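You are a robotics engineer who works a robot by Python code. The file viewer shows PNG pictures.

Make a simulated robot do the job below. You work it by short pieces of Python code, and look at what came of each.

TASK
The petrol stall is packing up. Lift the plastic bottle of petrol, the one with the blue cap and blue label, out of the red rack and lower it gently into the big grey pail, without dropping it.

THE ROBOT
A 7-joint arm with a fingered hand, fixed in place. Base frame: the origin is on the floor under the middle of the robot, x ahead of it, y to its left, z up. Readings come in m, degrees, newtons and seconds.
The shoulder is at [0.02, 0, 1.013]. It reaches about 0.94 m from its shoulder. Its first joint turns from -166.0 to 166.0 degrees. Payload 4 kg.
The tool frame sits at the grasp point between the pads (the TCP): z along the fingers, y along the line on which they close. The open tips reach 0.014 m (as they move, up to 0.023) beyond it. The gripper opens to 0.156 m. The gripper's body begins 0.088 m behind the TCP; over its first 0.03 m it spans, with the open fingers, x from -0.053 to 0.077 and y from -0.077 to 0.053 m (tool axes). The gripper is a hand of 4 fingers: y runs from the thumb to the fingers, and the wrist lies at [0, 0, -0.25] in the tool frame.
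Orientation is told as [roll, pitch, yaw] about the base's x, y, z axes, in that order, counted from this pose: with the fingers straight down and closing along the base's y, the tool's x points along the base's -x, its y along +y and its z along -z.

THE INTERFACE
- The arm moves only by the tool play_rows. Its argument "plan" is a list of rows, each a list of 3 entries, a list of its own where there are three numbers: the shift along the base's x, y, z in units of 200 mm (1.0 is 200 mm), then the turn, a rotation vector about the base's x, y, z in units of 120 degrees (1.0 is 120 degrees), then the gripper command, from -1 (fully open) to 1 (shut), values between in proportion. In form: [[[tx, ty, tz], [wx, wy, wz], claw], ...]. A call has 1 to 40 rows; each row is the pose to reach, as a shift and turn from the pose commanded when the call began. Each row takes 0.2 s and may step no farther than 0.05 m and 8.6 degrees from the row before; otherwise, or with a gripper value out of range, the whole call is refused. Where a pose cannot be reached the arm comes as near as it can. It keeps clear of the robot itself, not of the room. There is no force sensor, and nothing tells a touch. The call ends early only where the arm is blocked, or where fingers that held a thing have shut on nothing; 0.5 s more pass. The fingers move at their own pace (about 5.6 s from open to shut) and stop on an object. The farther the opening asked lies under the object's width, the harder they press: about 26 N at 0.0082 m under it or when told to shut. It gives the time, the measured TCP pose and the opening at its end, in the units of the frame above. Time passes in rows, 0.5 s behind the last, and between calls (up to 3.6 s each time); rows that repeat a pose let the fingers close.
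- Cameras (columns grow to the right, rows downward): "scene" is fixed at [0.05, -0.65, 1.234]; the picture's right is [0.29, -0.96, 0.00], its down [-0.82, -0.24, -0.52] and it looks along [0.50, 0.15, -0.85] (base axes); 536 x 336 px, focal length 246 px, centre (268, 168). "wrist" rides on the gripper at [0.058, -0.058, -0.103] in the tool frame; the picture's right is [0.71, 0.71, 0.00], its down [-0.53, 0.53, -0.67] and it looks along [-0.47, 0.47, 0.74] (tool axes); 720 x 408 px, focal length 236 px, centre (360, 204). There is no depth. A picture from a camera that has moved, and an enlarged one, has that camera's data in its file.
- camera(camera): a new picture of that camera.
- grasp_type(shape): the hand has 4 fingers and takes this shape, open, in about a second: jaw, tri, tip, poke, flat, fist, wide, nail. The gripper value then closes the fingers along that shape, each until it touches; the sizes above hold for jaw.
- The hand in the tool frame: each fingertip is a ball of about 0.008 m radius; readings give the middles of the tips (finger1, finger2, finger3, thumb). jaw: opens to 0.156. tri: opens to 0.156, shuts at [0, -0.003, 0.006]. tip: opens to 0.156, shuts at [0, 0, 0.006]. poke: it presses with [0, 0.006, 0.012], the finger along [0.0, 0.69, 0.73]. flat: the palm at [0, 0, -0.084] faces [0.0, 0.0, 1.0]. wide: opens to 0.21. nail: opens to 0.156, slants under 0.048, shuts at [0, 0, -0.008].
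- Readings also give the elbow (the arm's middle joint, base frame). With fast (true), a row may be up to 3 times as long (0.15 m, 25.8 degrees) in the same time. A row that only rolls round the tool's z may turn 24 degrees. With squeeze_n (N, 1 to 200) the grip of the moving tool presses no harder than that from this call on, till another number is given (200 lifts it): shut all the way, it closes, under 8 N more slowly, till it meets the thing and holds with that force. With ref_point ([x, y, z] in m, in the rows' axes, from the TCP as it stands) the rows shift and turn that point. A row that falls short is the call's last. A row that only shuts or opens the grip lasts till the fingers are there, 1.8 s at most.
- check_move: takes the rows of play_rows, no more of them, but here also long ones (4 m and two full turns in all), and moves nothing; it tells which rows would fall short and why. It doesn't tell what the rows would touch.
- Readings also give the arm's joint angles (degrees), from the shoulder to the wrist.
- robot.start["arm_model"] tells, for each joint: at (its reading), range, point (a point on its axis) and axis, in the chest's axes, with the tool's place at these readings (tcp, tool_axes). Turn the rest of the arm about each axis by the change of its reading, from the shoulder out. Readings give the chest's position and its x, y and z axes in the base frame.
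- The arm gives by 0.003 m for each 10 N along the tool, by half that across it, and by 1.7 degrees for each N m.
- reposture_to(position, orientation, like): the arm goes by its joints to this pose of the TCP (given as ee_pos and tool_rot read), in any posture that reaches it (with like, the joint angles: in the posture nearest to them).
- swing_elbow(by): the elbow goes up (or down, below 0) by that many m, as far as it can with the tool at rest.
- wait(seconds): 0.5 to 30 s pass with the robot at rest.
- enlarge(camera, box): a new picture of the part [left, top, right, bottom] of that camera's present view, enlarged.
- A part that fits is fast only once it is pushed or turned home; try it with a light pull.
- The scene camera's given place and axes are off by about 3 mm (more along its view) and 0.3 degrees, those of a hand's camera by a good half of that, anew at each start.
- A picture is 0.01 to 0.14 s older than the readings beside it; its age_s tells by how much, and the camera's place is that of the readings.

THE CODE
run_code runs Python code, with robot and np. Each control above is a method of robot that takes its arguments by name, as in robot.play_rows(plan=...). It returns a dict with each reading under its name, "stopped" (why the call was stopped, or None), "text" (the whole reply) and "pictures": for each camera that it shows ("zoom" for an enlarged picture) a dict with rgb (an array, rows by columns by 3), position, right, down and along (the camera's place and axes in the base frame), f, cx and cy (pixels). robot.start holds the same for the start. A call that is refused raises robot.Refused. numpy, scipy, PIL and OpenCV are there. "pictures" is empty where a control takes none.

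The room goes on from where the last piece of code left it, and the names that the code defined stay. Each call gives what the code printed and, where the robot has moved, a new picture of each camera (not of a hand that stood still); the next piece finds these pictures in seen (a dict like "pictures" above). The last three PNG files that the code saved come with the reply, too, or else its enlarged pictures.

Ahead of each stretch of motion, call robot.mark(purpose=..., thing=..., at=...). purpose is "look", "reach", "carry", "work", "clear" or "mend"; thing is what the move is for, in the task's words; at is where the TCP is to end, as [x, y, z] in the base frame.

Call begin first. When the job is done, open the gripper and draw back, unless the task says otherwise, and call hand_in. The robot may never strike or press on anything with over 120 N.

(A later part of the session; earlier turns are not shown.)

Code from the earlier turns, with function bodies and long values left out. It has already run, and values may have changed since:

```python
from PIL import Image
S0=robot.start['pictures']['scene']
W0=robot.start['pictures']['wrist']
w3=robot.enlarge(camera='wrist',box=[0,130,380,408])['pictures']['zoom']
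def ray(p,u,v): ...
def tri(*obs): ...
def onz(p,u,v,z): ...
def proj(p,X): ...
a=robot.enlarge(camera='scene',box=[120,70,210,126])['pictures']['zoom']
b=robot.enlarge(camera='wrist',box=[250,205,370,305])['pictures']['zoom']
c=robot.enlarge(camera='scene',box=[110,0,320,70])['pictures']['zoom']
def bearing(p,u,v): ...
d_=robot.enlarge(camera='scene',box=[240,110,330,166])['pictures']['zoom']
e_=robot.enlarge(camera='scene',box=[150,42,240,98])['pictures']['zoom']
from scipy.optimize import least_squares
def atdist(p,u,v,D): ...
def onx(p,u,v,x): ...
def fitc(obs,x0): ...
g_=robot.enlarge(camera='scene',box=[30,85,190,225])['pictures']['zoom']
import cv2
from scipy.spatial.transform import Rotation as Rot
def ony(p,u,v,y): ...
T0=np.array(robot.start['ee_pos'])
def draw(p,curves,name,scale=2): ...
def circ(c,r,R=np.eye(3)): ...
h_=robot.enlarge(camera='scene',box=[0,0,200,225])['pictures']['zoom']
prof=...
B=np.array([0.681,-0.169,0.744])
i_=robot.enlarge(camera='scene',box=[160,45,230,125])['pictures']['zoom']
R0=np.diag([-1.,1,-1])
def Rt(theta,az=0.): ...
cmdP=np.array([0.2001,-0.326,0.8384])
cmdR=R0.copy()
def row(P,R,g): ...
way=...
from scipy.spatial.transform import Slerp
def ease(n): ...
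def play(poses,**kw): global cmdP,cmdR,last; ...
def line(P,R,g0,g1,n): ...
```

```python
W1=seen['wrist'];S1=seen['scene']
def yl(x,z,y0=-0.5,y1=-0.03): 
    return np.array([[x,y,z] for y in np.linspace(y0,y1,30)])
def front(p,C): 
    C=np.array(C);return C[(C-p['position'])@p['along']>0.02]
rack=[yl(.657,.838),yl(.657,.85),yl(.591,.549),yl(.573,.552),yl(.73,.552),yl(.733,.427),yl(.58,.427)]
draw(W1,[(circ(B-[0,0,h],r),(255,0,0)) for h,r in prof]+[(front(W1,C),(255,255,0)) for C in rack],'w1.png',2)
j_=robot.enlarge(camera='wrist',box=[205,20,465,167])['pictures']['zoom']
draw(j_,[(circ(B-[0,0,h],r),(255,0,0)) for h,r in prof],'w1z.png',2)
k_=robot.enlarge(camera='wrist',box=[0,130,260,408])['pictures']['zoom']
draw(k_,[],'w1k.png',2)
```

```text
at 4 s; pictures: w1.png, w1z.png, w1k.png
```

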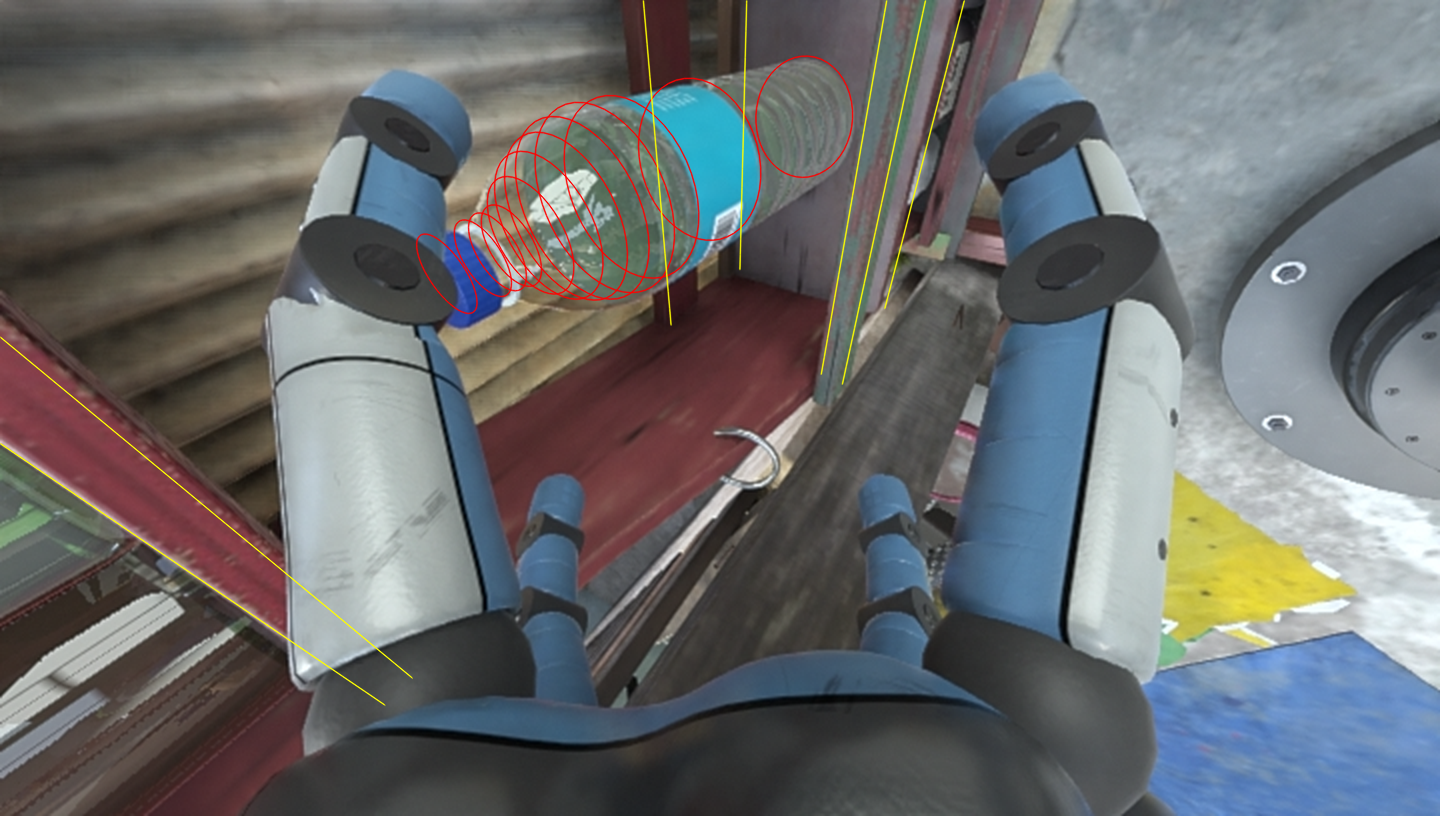

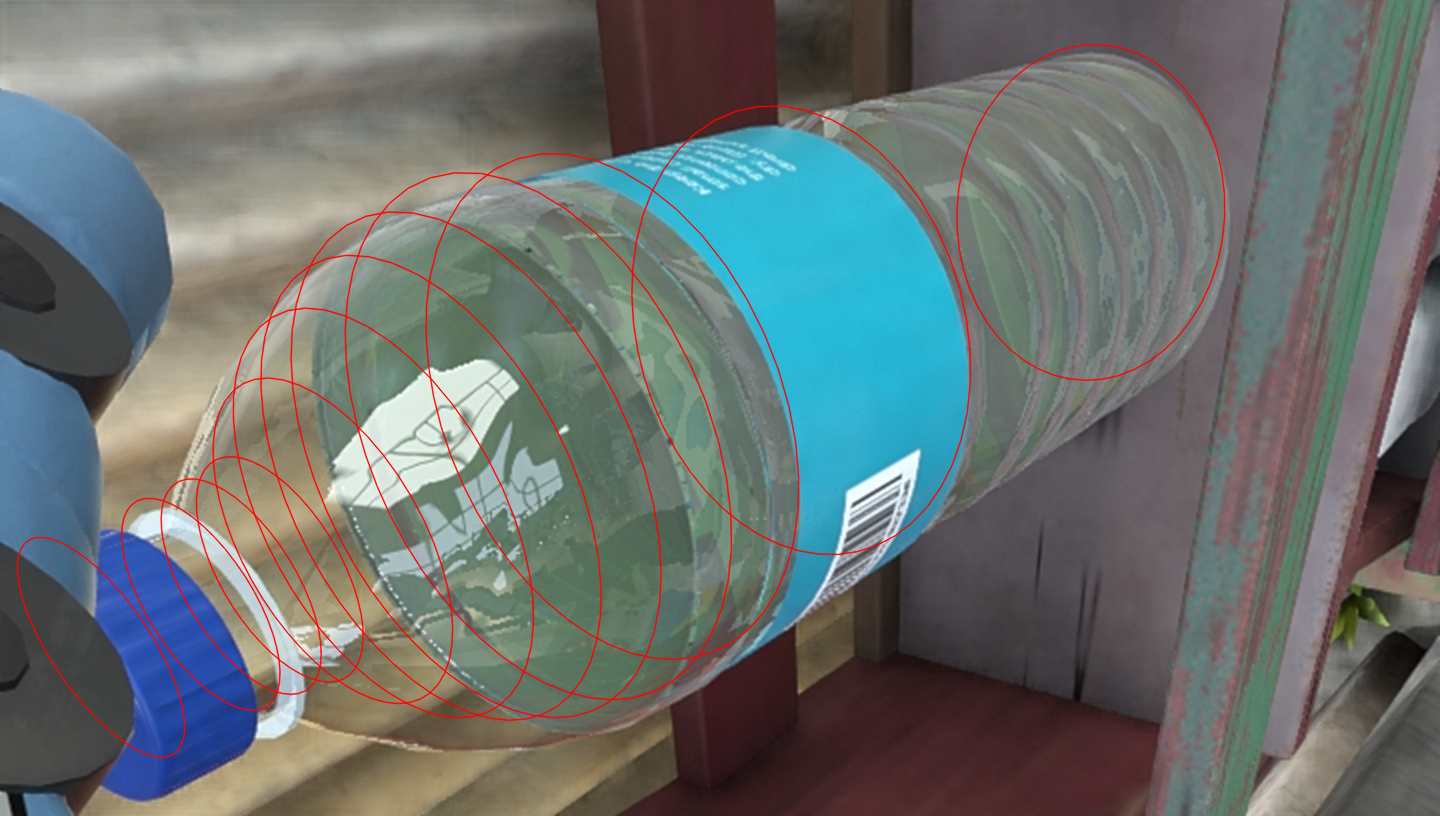

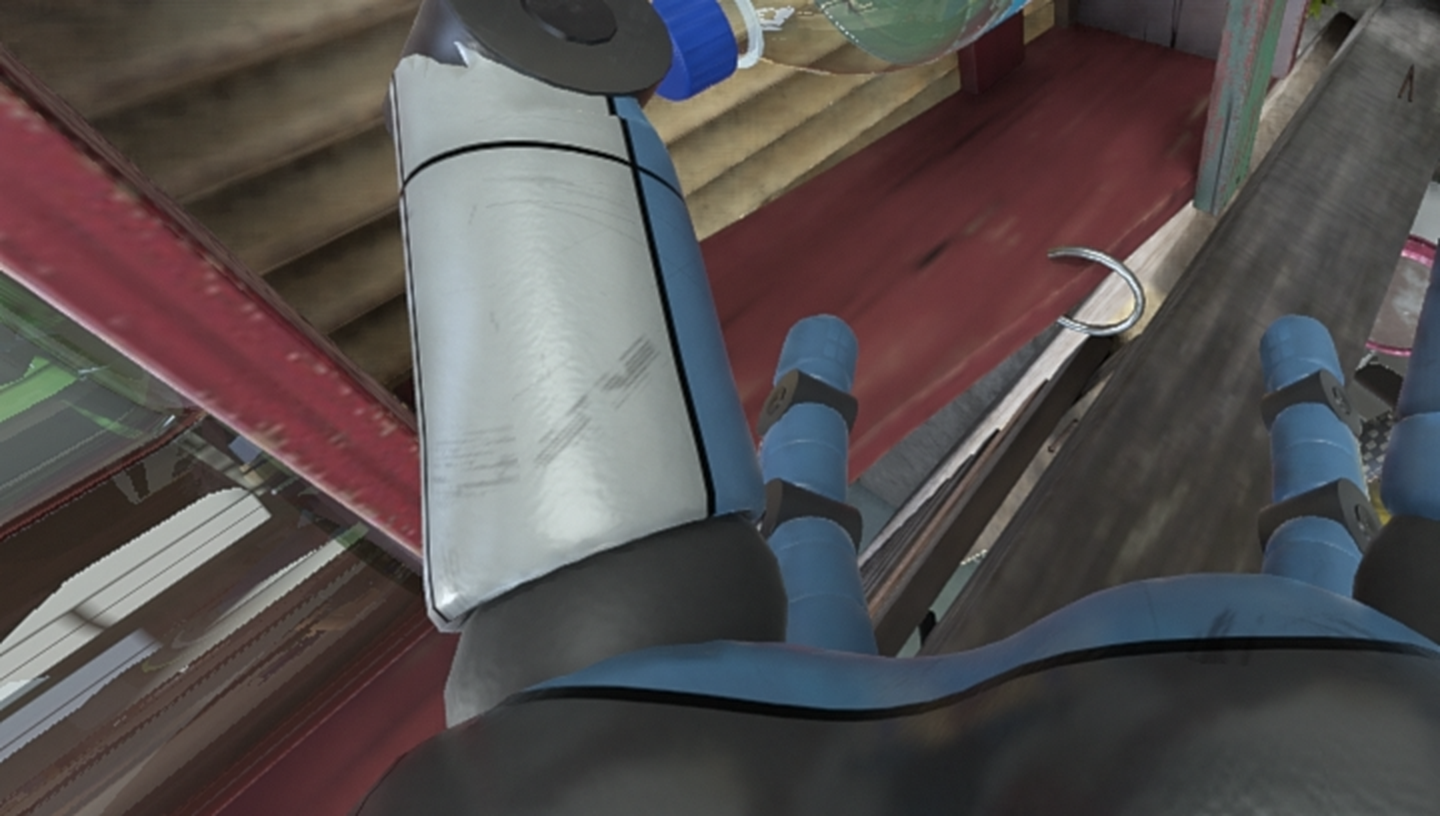

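```python
sc=lambda L,s:[(u/s,v/s) for u,v in L]
lt=[(j_,sc([(535,179),(600,186),(660,222),(720,280),(770,360),(797,460),(795,560),(770,625),(735,662)],2)),(i_,sc([(608,488),(660,522),(730,533),(800,517),(860,480),(905,432)],3))]
lb=[(j_,sc([(770,127),(830,145),(890,195),(940,265),(968,350),(962,450),(930,522)],2)),(i_,sc([(690,678),(780,701),(850,688),(915,650),(948,600)],3))]
cb=[(j_,sc([(120,532),(170,560),(220,620),(252,690),(255,740)],2)),(i_,sc([(598,160),(620,180),(650,185),(690,172),(718,140)],3))]
def dcirc(p,u,v,c,r):
    o,d=ray(p,u,v);t=np.linspace(0,2*np.pi,2000);C=np.array(c)+np.stack([r*np.cos(t),r*np.sin(t),0*t],1)
    return np.linalg.norm(np.cross(C-o,d),axis=1).min()
def res(x):
    out=[]
    for obs,z,r in ((lt,x[2],x[5]),(lb,x[3],x[5]),(cb,x[4],x[6])):
        for p,pts in obs:
            out+=[dcirc(p,u,v,[x[0],x[1],z],r)*(1 if p is j_ else .4) for u,v in pts]
    return out
s=least_squares(res,[.681,-.164,.639,.576,.728,.044,.016],diff_step=1e-4);print(s.x.round(4),np.abs(s.fun).max())
def fitline(obs):
    A=[];bb=[]
    for p,u,v in obs:
        o,d=ray(p,u,v);n=np.array([-d[2],d[0]]);n/=np.linalg.norm(n);A.append(n);bb.append(n@o[[0,2]])
    x=np.linalg.lstsq(np.array(A),np.array(bb),rcond=None)[0];return x.round(4),(np.array(A)@x-bb).round(4)
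print('shelf top edge',fitline([(c,40,39),(c,452,110),(w3,0,320),(w3,220,358),(k_,0,133),(k_,210,281)]))
print('shelf bottom edge',fitline([(c,45,52),(c,450,121),(w3,0,300),(w3,220,340),(k_,0,38),(k_,207,218)]))
print('rail top back',fitline([(a,174,215),(d_,254,163),(b,497,238),(j_,643,0),(j_,576,400)]))
print('rail top front',fitline([(a,161,229),(d_,250,179),(b,509,232),(j_,690,0),(j_,606,400)]))
print('back rail top front',fitline([(a,316,82),(b,346,303),(j_,354,394),(j_,318,0)]))
```

```text
[ 0.6853 -0.1631  0.6346  0.5713  0.7309  0.0455  0.017 ] 0.0021892692707890086
shelf top edge (array([0.6584, 0.8506]), array([ 0.0003, -0.0002,  0.0004, -0.0006,  0.0007, -0.0005]))
shelf bottom edge (array([0.6603, 0.8362]), array([ 0.0016, -0.0008, -0.0013, -0.0006,  0.0008,  0.0004]))
rail top back (array([0.5945, 0.5429]), array([ 0.001 ,  0.0019, -0.002 , -0.0007, -0.0003]))
rail top front (array([0.5774, 0.548 ]), array([ 0.0013,  0.0013, -0.0019, -0.0002, -0.0007]))
back rail top front (array([0.7367, 0.5478]), array([ 0.0044, -0.0014, -0.0017, -0.0014]))
at 4 s; pictures: none, as the robot has not moved
```

```python
B=np.array([0.683,-0.164,0.743])
robot.mark(purpose='reach',thing='plastic bottle of petrol with the blue cap and blue label',at=[0.678,-0.1645,0.660])
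play(line([0.678,-0.1645,0.660],Rt(32),-1,-0.72,10))
W2=robot.camera(camera='wrist')['pictures']['wrist']
draw(W2,[(circ(B-[0,0,h],r),(255,0,0)) for h,r in prof],'w2.png',2)
l_=robot.enlarge(camera='scene',box=[130,10,250,130])['pictures']['zoom']
draw(l_,[],'s2.png',2)
```

```text
stopped: None
clock: 6.1
ee_pos: [0.6775, -0.1639, 0.6598]
tool_rot: [-23.7, -21.8, 49.4]
width: 0.1344
shape: jaw
fingertips: [[0.0761, -0.0002, 0.0058], [0.0002, 0.0763, 0.0063], [-0.0746, -0.0001, 0.0056], [0.0, -0.0741, 0.0067]]
joint angles: [31.4, 62.7, 20.0, 82.7, -32.0, 7.9, -130.7]
elbow: [0.2888, -0.1488, 1.1323]
joints allow a turn about the tool's z of: [360.0, -70.0]
chest position: [-0.0001, 0.0006, 1.0131]
chest axes: [[1.0, 0.0, 0.0], [0.0, 1.0, 0.0], [0.0, 0.0, 1.0]]
at 6 s; pictures: scene, wrist, w2.png, s2.png
```

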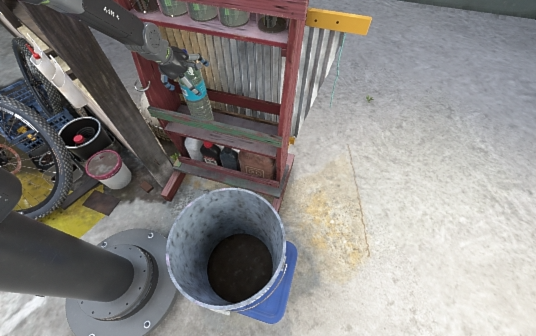

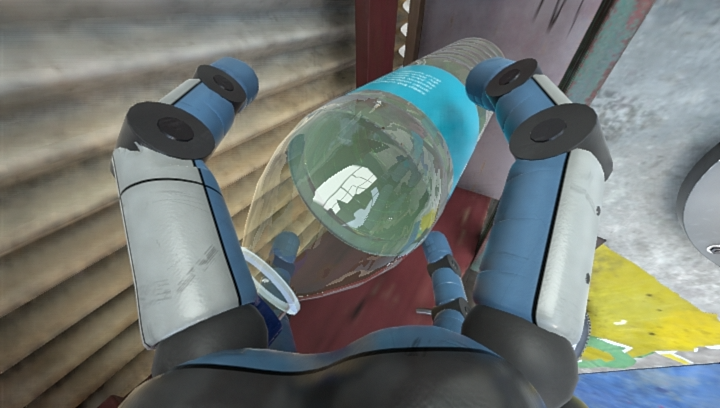

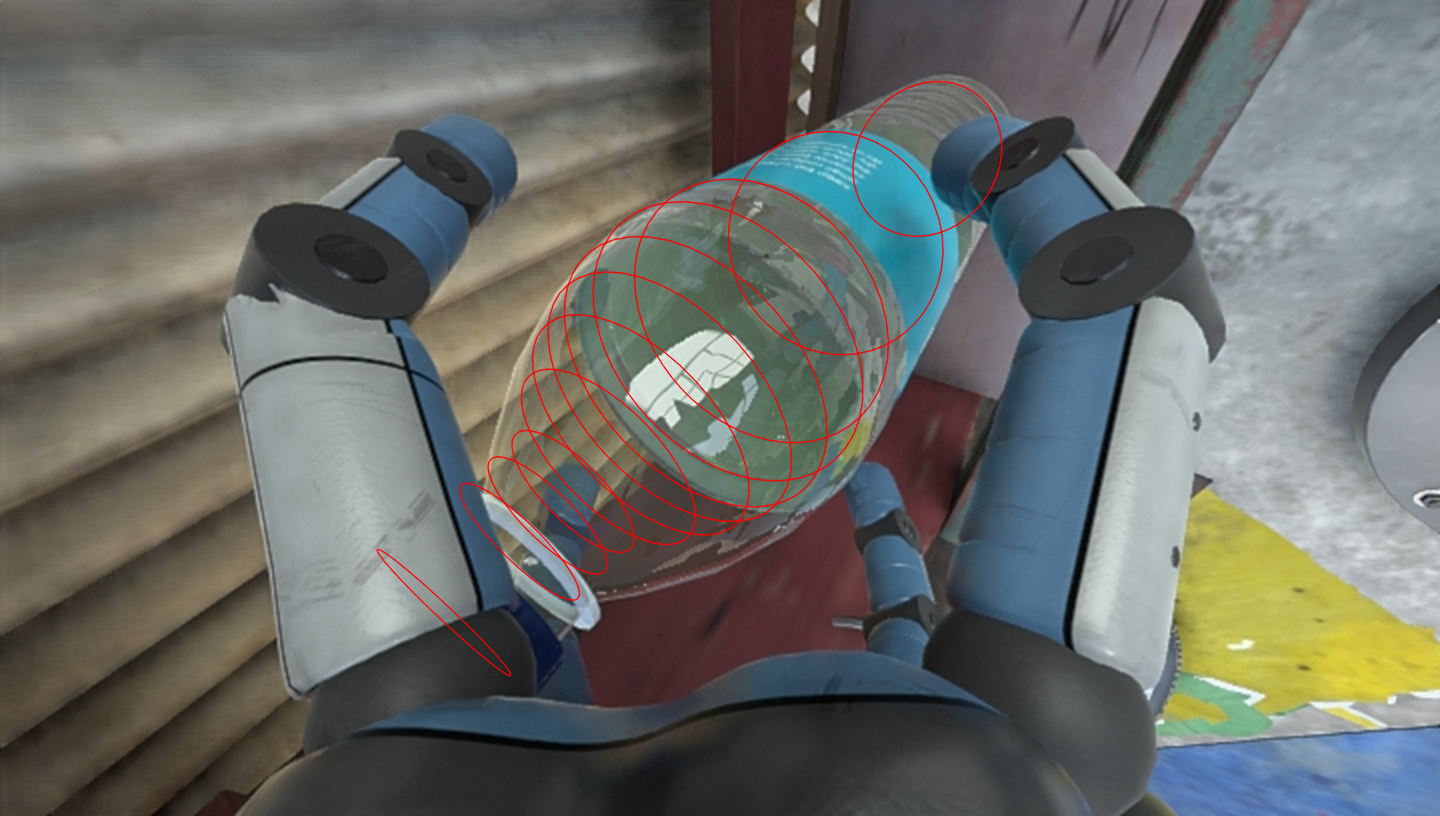

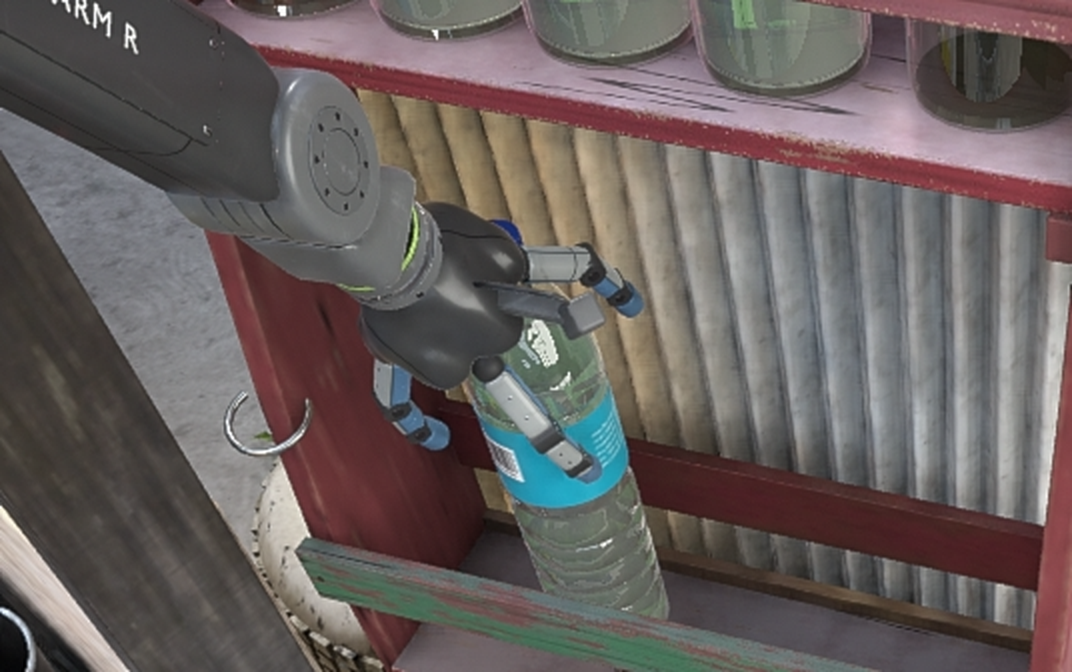

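```python
from scipy.optimize import minimize_scalar
def dpix(p,u,v,c,r,R=np.eye(3)):
    t=np.linspace(0,2*np.pi,721);C=np.array(c)+(R@np.stack([r*np.cos(t),r*np.sin(t),0*t])).T
    q=proj(p,C);x=np.array([u,v]);A=q[:-1];D=q[1:]-A
    s=np.clip(((x-A)*D).sum(1)/(D*D).sum(1),0,1);E=x-A-s[:,None]*D;i=np.argmin((E*E).sum(1))
    return (D[i,0]*E[i,1]-D[i,1]*E[i,0])/np.linalg.norm(D[i])/p['f']*236
lt2=lt+[(W2,sc([(705,183),(760,183),(820,203),(870,248),(898,300),(905,350),(895,398)],2))]
lb2=lb+[(W2,sc([(840,132),(890,142),(925,168),(957,230),(952,280)],2))]
rg=[(j_,sc([(165,508),(215,540),(265,595),(297,660),(302,710),(270,737)],2)),(W2,sc([(485,493),(540,530),(590,590),(597,618)],2)),(i_,sc([(606,185),(630,206),(660,209),(700,195),(727,160)],3))]
def res(x):
    out=[]
    for obs,z,r in ((lt2,x[2],x[5]),(lb2,x[3],x[5]),(rg,x[4],x[6])):
        for p,pts in obs: out+=[dpix(p,u,v,[x[0],x[1],z],r) for u,v in pts]
    return out
s=least_squares(res,[.681,-.164,.639,.576,.72,.044,.016],x_scale=.001);print(s.x.round(4),np.abs(s.fun).max())
B=np.array([s.x[0],s.x[1],s.x[4]+.024])
draw(W2,[(circ(B-[0,0,h],r),(255,0,0)) for h,r in prof],'w2.png',2)
```

```text
[ 0.6769 -0.167   0.6429  0.5819  0.7286  0.0431  0.0166] 1.811992325049377
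at 6 s; pictures: w2.png
```

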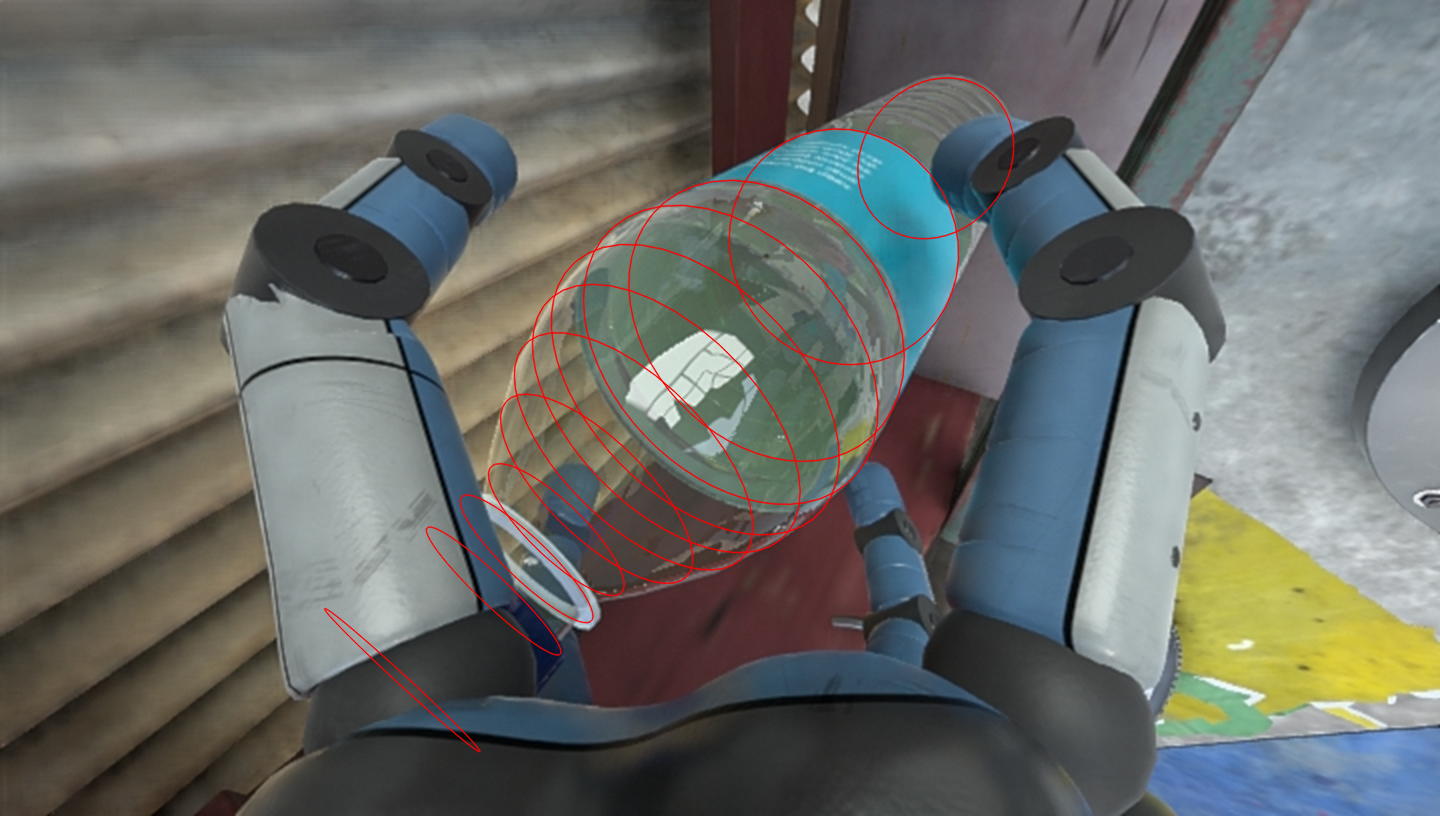

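```python
i2=robot.enlarge(camera='scene',box=[160,45,230,125])['pictures']['zoom']
robot.mark(purpose='reach',thing='plastic bottle of petrol with the blue cap and blue label',at=[0.675,-0.166,0.662])
G=np.array([0.675,-0.166,0.662])
P=line(G,Rt(32),-0.72,-0.56,2)+[(G,Rt(32),1)]*3
play(P)
i3=robot.enlarge(camera='scene',box=[160,45,230,125])['pictures']['zoom']
Image.fromarray(np.hstack([q['rgb'][:,130:400] for q in (i_,i2,i3)])).resize((1620,672),Image.LANCZOS).save('cmp.png')
W3=robot.camera(camera='wrist')['pictures']['wrist']
draw(W3,[(circ(B-[0,0,h],r),(255,0,0)) for h,r in [(.024,.0166),(.11,.0431),(.171,.0431)]],'w3.png',2)
```

```text
stopped: None
clock: 9.4
ee_pos: [0.6758, -0.1655, 0.6622]
tool_rot: [-23.6, -21.7, 49.3]
width: 0.0803
shape: jaw
fingertips: [[0.0539, -0.0003, 0.0066], [-0.0004, 0.048, 0.0064], [-0.041, 0.0006, 0.0056], [0.0001, -0.0485, 0.0061]]
joint angles: [31.8, 62.2, 20.2, 83.1, -32.0, 8.2, -130.9]
elbow: [0.2887, -0.1507, 1.1329]
joints allow a turn about the tool's z of: [360.0, -70.0]
chest position: [-0.0001, 0.0006, 1.0131]
chest axes: [[1.0, 0.0, 0.0], [0.0, 1.0, 0.0], [0.0, 0.0, 1.0]]
at 9 s; pictures: scene, wrist, cmp.png, w3.png
```

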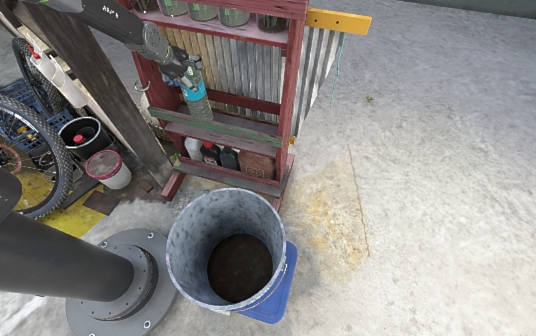

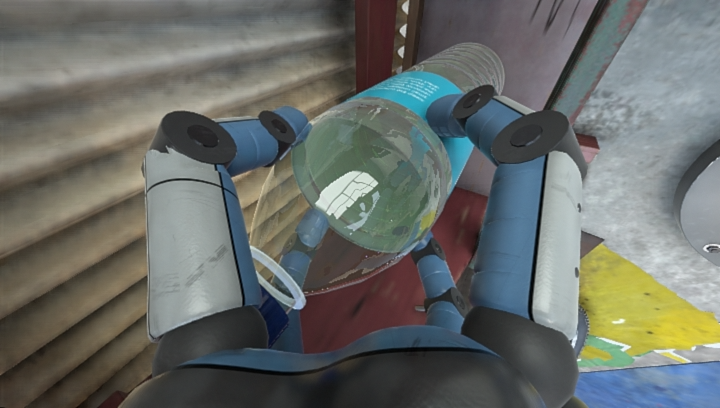

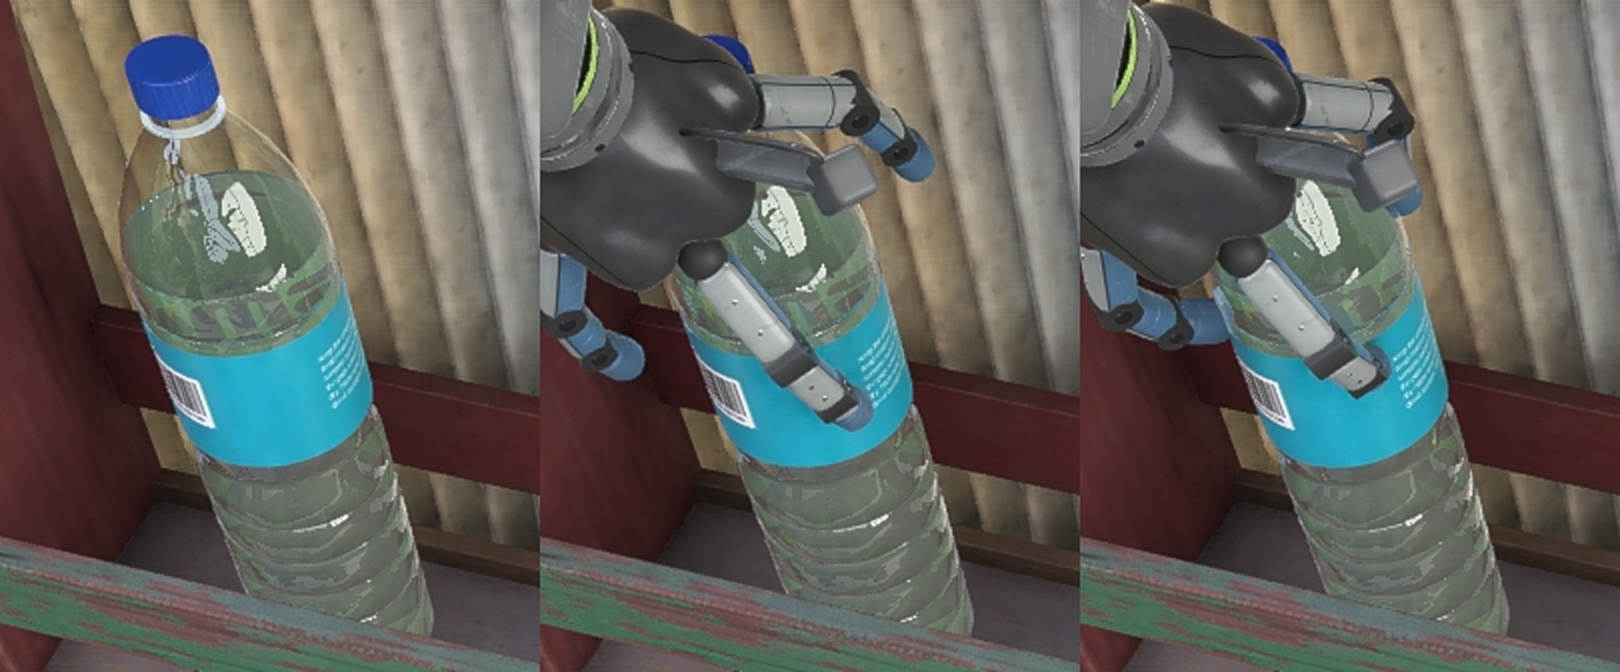

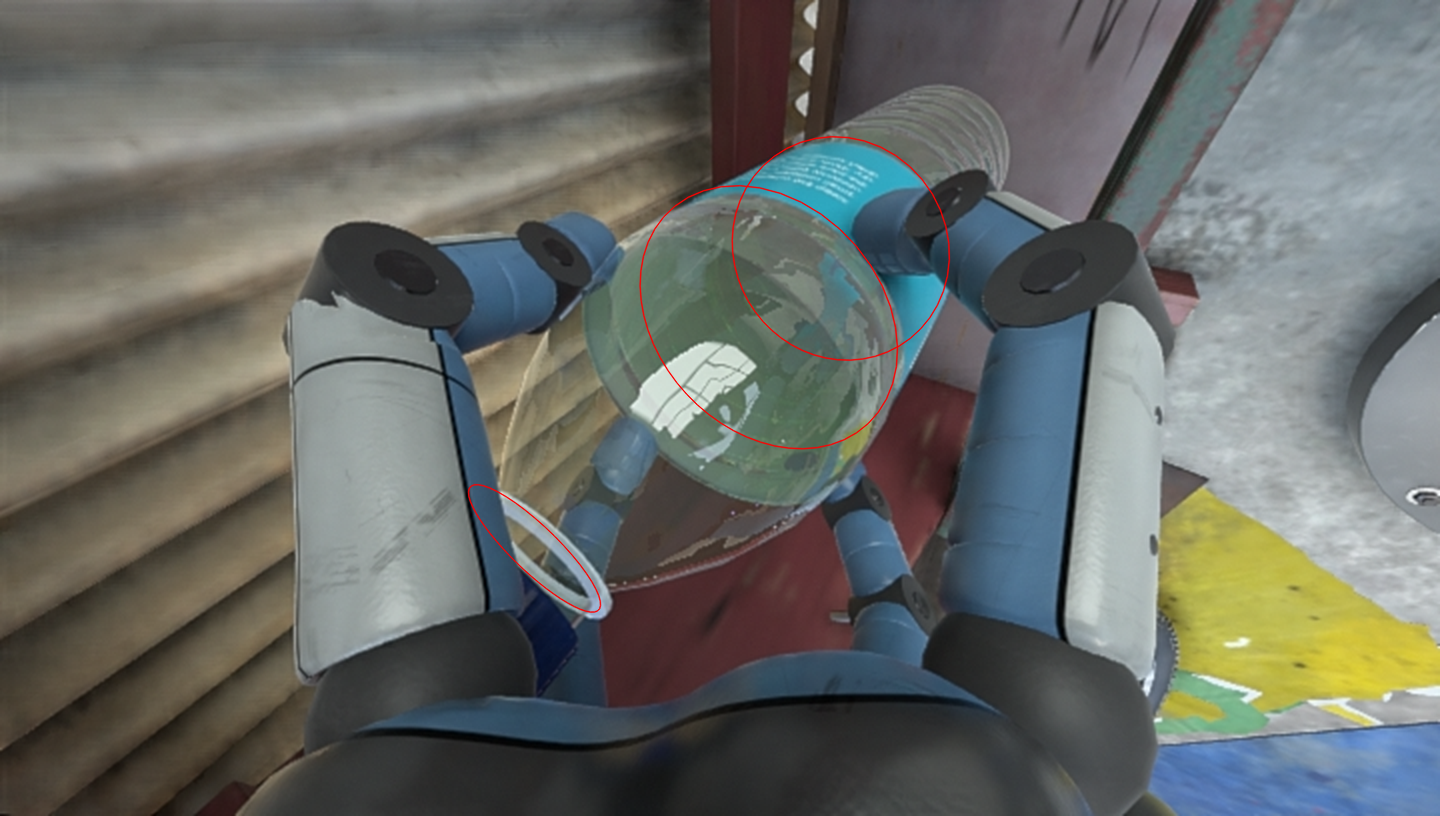

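```python
Rg=Rt(32)
base_t=Rg.T@(np.array([0.676,-0.166,0.427])-G)   # bottle base in tool frame
axis_t=Rg.T@np.array([0,0,1.])
def tcp_for(base,theta,az=0.):
    R=Rt(theta,az);return np.array(base)-R@base_t,R
robot.mark(purpose='carry',thing='plastic bottle of petrol, out of the red rack into the big grey pail',at=[0.196,-0.531,0.485])
P,R=tcp_for([0.672,-0.166,0.453],35)
play(line(P,R,1,1,5))
W4=robot.camera(camera='wrist')['pictures']['wrist']
Image.fromarray(np.hstack([q['rgb'][20:360,180:560] for q in (W3,W4)])).resize((1520,680),Image.LANCZOS).save('cmp.png')
```

```text
stopped: None
clock: 11.0
ee_pos: [0.6585, -0.1663, 0.6882]
tool_rot: [-26.1, -23.9, 50.3]
width: 0.0788
shape: jaw
fingertips: [[0.0554, -0.0002, 0.0064], [0.0002, 0.0479, 0.0056], [-0.0396, 0.002, 0.0054], [-0.0003, -0.046, 0.0066]]
joint angles: [33.5, 56.3, 19.6, 91.5, -32.2, 2.2, -129.9]
elbow: [0.2687, -0.1528, 1.1667]
joints allow a turn about the tool's z of: [360.0, -80.0]
chest position: [0.0001, 0.0006, 1.0131]
chest axes: [[1.0, 0.0, -0.0002], [0.0, 1.0, 0.0001], [0.0002, -0.0001, 1.0]]
at 11 s; pictures: scene, wrist, cmp.png
```

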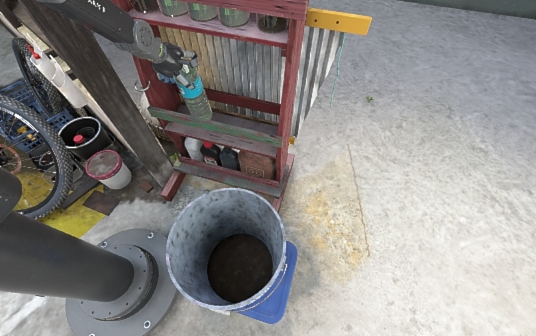

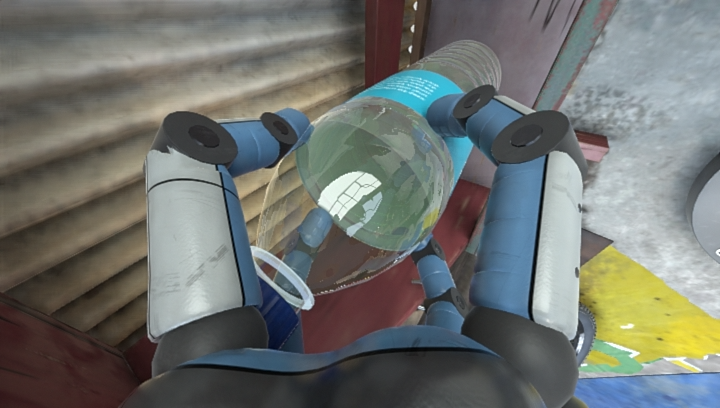

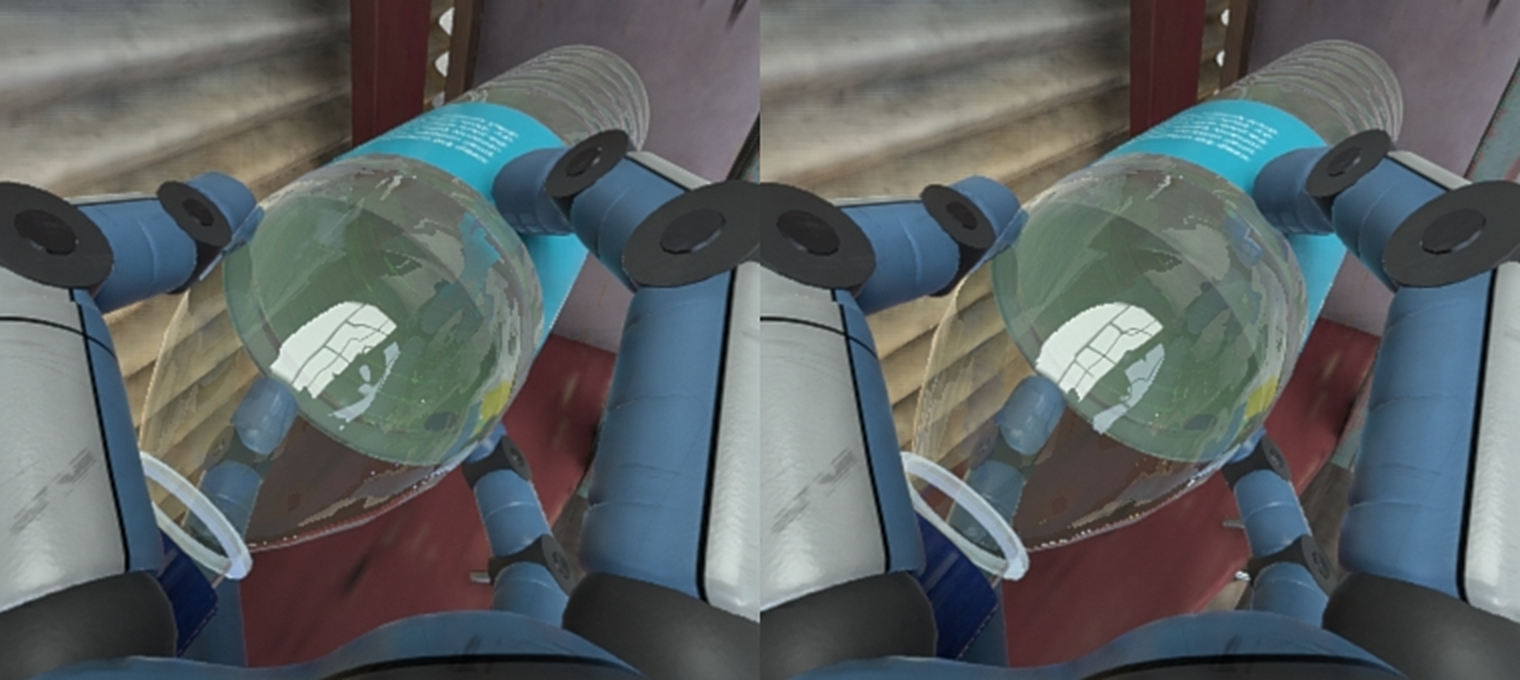

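```python
def meas(r=None):
    r=r or last
    return np.array(r['ee_pos']),Rot.from_euler('xyz',r['tool_rot'],degrees=True).as_matrix()@R0
H=0.324
prof=[(0,.016),(.017,.016),(.0235,.0166),(.04,.026),(.06,.037),(.085,.0435),(.108,.0433),(.169,.0433),(.22,.0435),(.305,.0435),(H,.036)]
def axR(ax):
    ax=np.array(ax)/np.linalg.norm(ax);v=np.cross([0,0,1.],ax);s=np.linalg.norm(v)
    return np.eye(3) if s<1e-9 else Rot.from_rotvec(v/s*np.arctan2(s,ax[2])).as_matrix()
def bcurves(top,ax,col=(255,0,0)):
    ax=np.array(ax)/np.linalg.norm(ax);return [(circ(top-ax*h,r,axR(ax)),col) for h,r in prof]
Pm,Rm=meas()
ax=Rm@axis_t;top=Pm+Rm@base_t+ax*H
i4=robot.enlarge(camera='scene',box=[160,50,230,130])['pictures']['zoom']
draw(i4,bcurves(top,ax),'s4.png',3)
draw(W4,bcurves(top,ax),'w4.png',2)
```

```text
at 11 s; pictures: s4.png, w4.png
```

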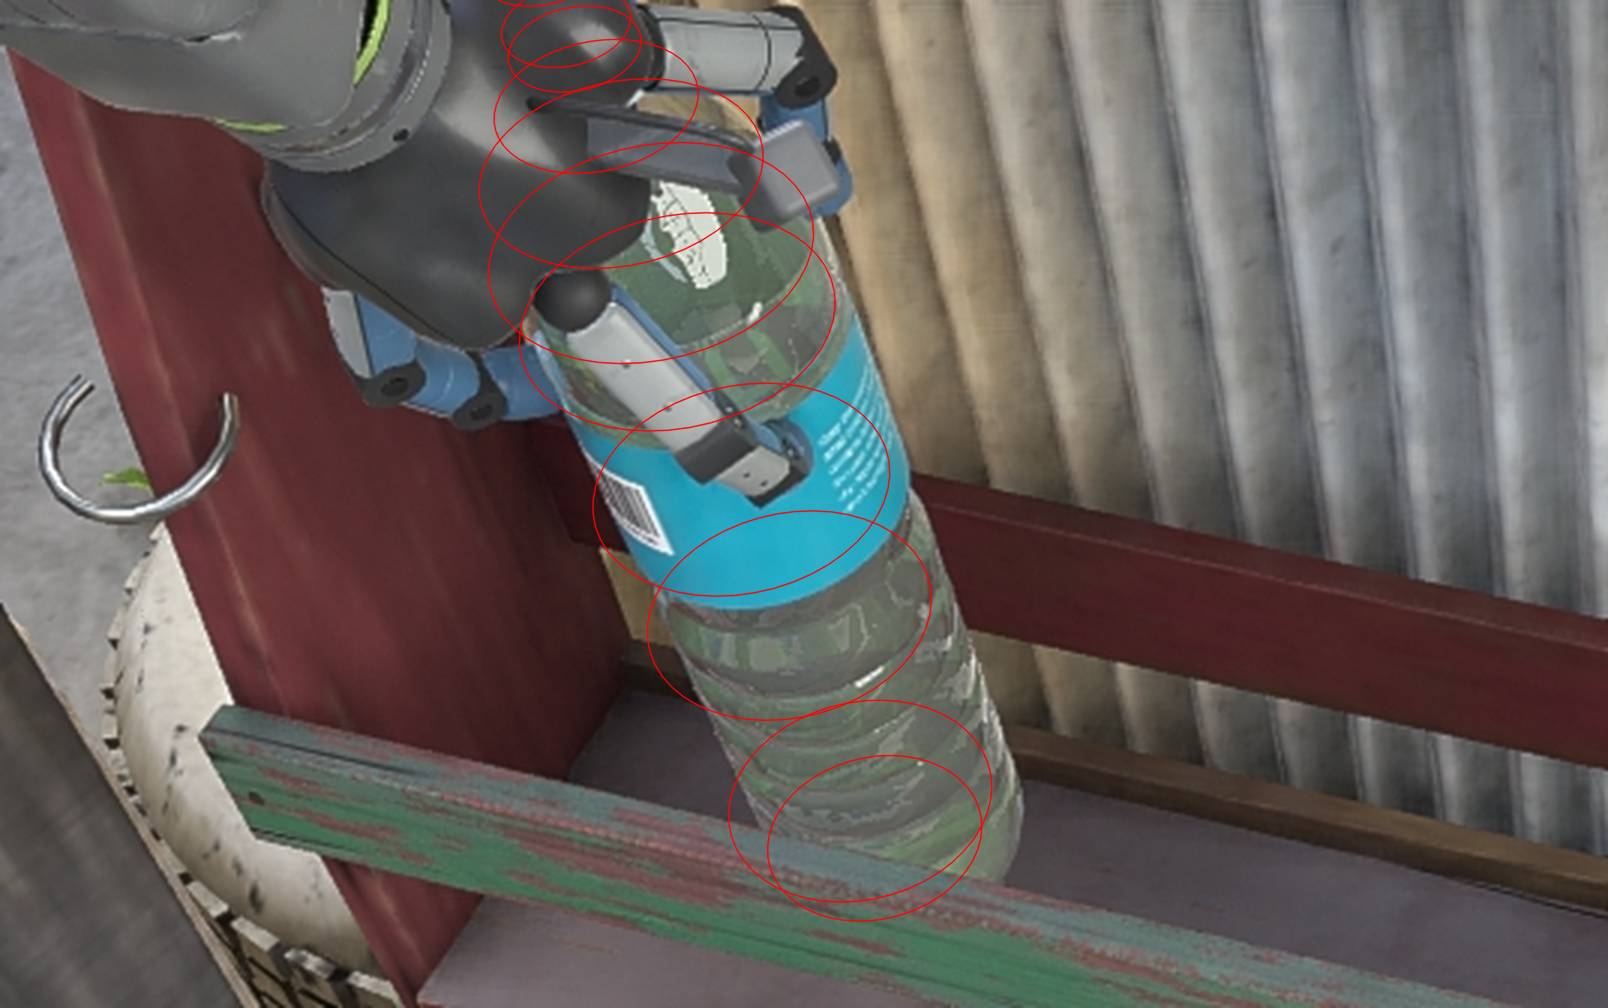

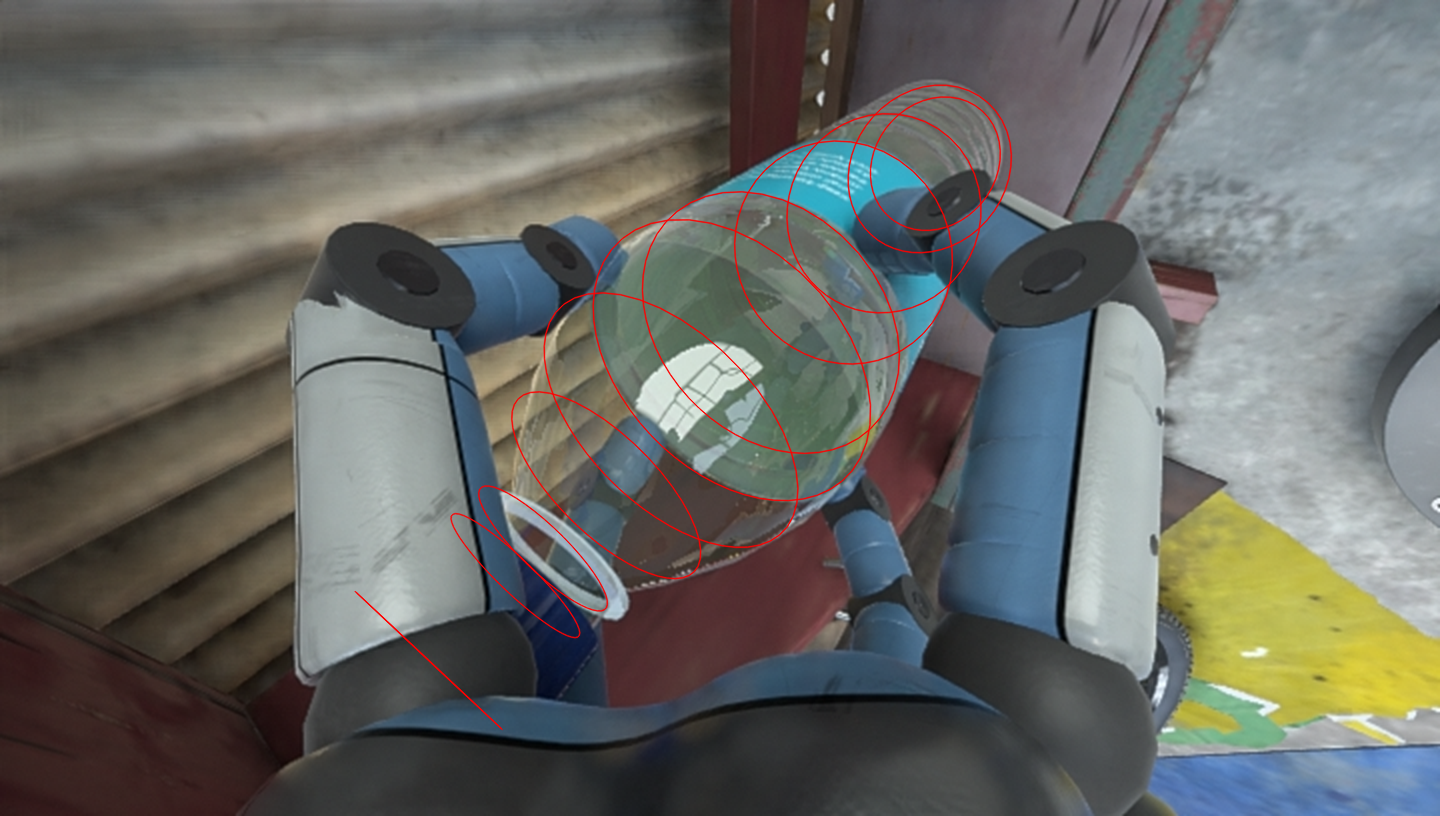

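```python
from scipy.interpolate import CubicSpline, PchipInterpolator
dR=Rg.T@Rot.from_euler('y',-1.8,degrees=True).as_matrix()@Rg
axis_t=dR@axis_t; base_t=dR@base_t-axis_t*0.001
TH=30.2
b0=cmdP+cmdR@base_t;print(b0)
def spline(K,n):
    K=np.array(K,float);s=np.r_[0,np.cumsum(np.linalg.norm(np.diff(K[:,:3],axis=0),axis=1))];s/=s[-1]
    return PchipInterpolator(s,K)(ease(n))
K=[[*b0,35,0],[0.668,-0.166,0.50,TH+9,0],[0.657,-0.166,0.55,TH+11.5,0],[0.643,-0.166,0.585,TH+12,0]]
Q=spline(K,12)
def clear(P,R):
    bs=P+R@base_t;ax=R@axis_t;hs=np.array([p[0] for p in prof]);rs=np.array([p[1] for p in prof])
    hh=np.linspace(0,H,100);n=np.array([ax[2],-ax[0]]);C=(bs+np.outer(H-hh,ax))[:,[0,2]];rr=np.interp(hh,hs,rs)
    pts=np.vstack([C+np.outer(rr,n),C-np.outer(rr,n),C[-1]+np.outer(np.linspace(-.04,.04,20),n)])
    return [round(float(np.linalg.norm(pts-np.array(o),axis=1).min()),3) for o in [(0.595,0.55),(0.73,0.5),(0.73,0.553),(0.658,0.836),(0.65,0.915)]]
poses=[(*tcp_for(q[:3],q[3],q[4]),1) for q in Q]
for p in poses: print(p[0].round(3),clear(p[0],p[1]))
r=robot.check_move(plan=[row(*p) for p in poses]);print(r['text'])
if 'every row is in reach' in r['text'] and min(min(clear(p[0],p[1])) for p in poses)>0.008:
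    play(poses)
    W5=robot.camera(camera='wrist')['pictures']['wrist']
    Pm,Rm=meas();ax=Rm@axis_t;top=Pm+Rm@base_t+ax*H
    i5=robot.enlarge(camera='scene',box=[130,10,240,130])['pictures']['zoom']
    draw(i5,bcurves(top,ax),'s5.png',2);draw(W5,bcurves(top,ax),'w5.png',2)
```

```text
[ 0.67944688 -0.166       0.45253697]
[ 0.657 -0.166  0.69 ] [0.032, 0.011, 0.016, 0.058, 0.137]
[ 0.653 -0.166  0.696] [0.029, 0.013, 0.018, 0.051, 0.13]
[ 0.646 -0.166  0.706] [0.026, 0.015, 0.021, 0.041, 0.119]
[ 0.638 -0.166  0.72 ] [0.023, 0.02, 0.024, 0.031, 0.106]
[ 0.629 -0.166  0.735] [0.02, 0.025, 0.026, 0.029, 0.092]
[ 0.621 -0.166  0.752] [0.019, 0.038, 0.027, 0.034, 0.079]
[ 0.614 -0.166  0.769] [0.018, 0.054, 0.032, 0.03, 0.067]
[ 0.608 -0.166  0.784] [0.019, 0.07, 0.036, 0.025, 0.06]
[ 0.602 -0.166  0.797] [0.019, 0.085, 0.045, 0.024, 0.057]
[ 0.597 -0.166  0.807] [0.022, 0.096, 0.054, 0.024, 0.057]
[ 0.594 -0.166  0.814] [0.026, 0.103, 0.06, 0.024, 0.059]
[ 0.593 -0.166  0.816] [0.028, 0.105, 0.063, 0.024, 0.059]
every row is in reach
fingertips at the last pose, as now bent (base frame): [[0.568, -0.205, 0.785], [0.573, -0.131, 0.789], [0.617, -0.136, 0.83], [0.621, -0.198, 0.833]]
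stopped: None
clock: 14.3
ee_pos: [0.5941, -0.1664, 0.817]
tool_rot: [-32.8, -28.3, 53.5]
width: 0.0788
shape: jaw
fingertips: [[0.0554, -0.0002, 0.0064], [-0.0002, 0.0477, 0.0055], [-0.0394, 0.0008, 0.0057], [-0.0001, -0.0468, 0.0061]]
joint angles: [49.0, 33.9, 30.7, 114.5, -37.1, -3.7, -125.8]
elbow: [0.1715, -0.1451, 1.2659]
joints allow a turn about the tool's z of: [360.0, -90.0]
chest position: [0.0001, 0.0006, 1.0131]
chest axes: [[1.0, 0.0, -0.0002], [0.0, 1.0, 0.0], [0.0002, 0.0, 1.0]]
at 14 s; pictures: scene, wrist, s5.png, w5.png
```

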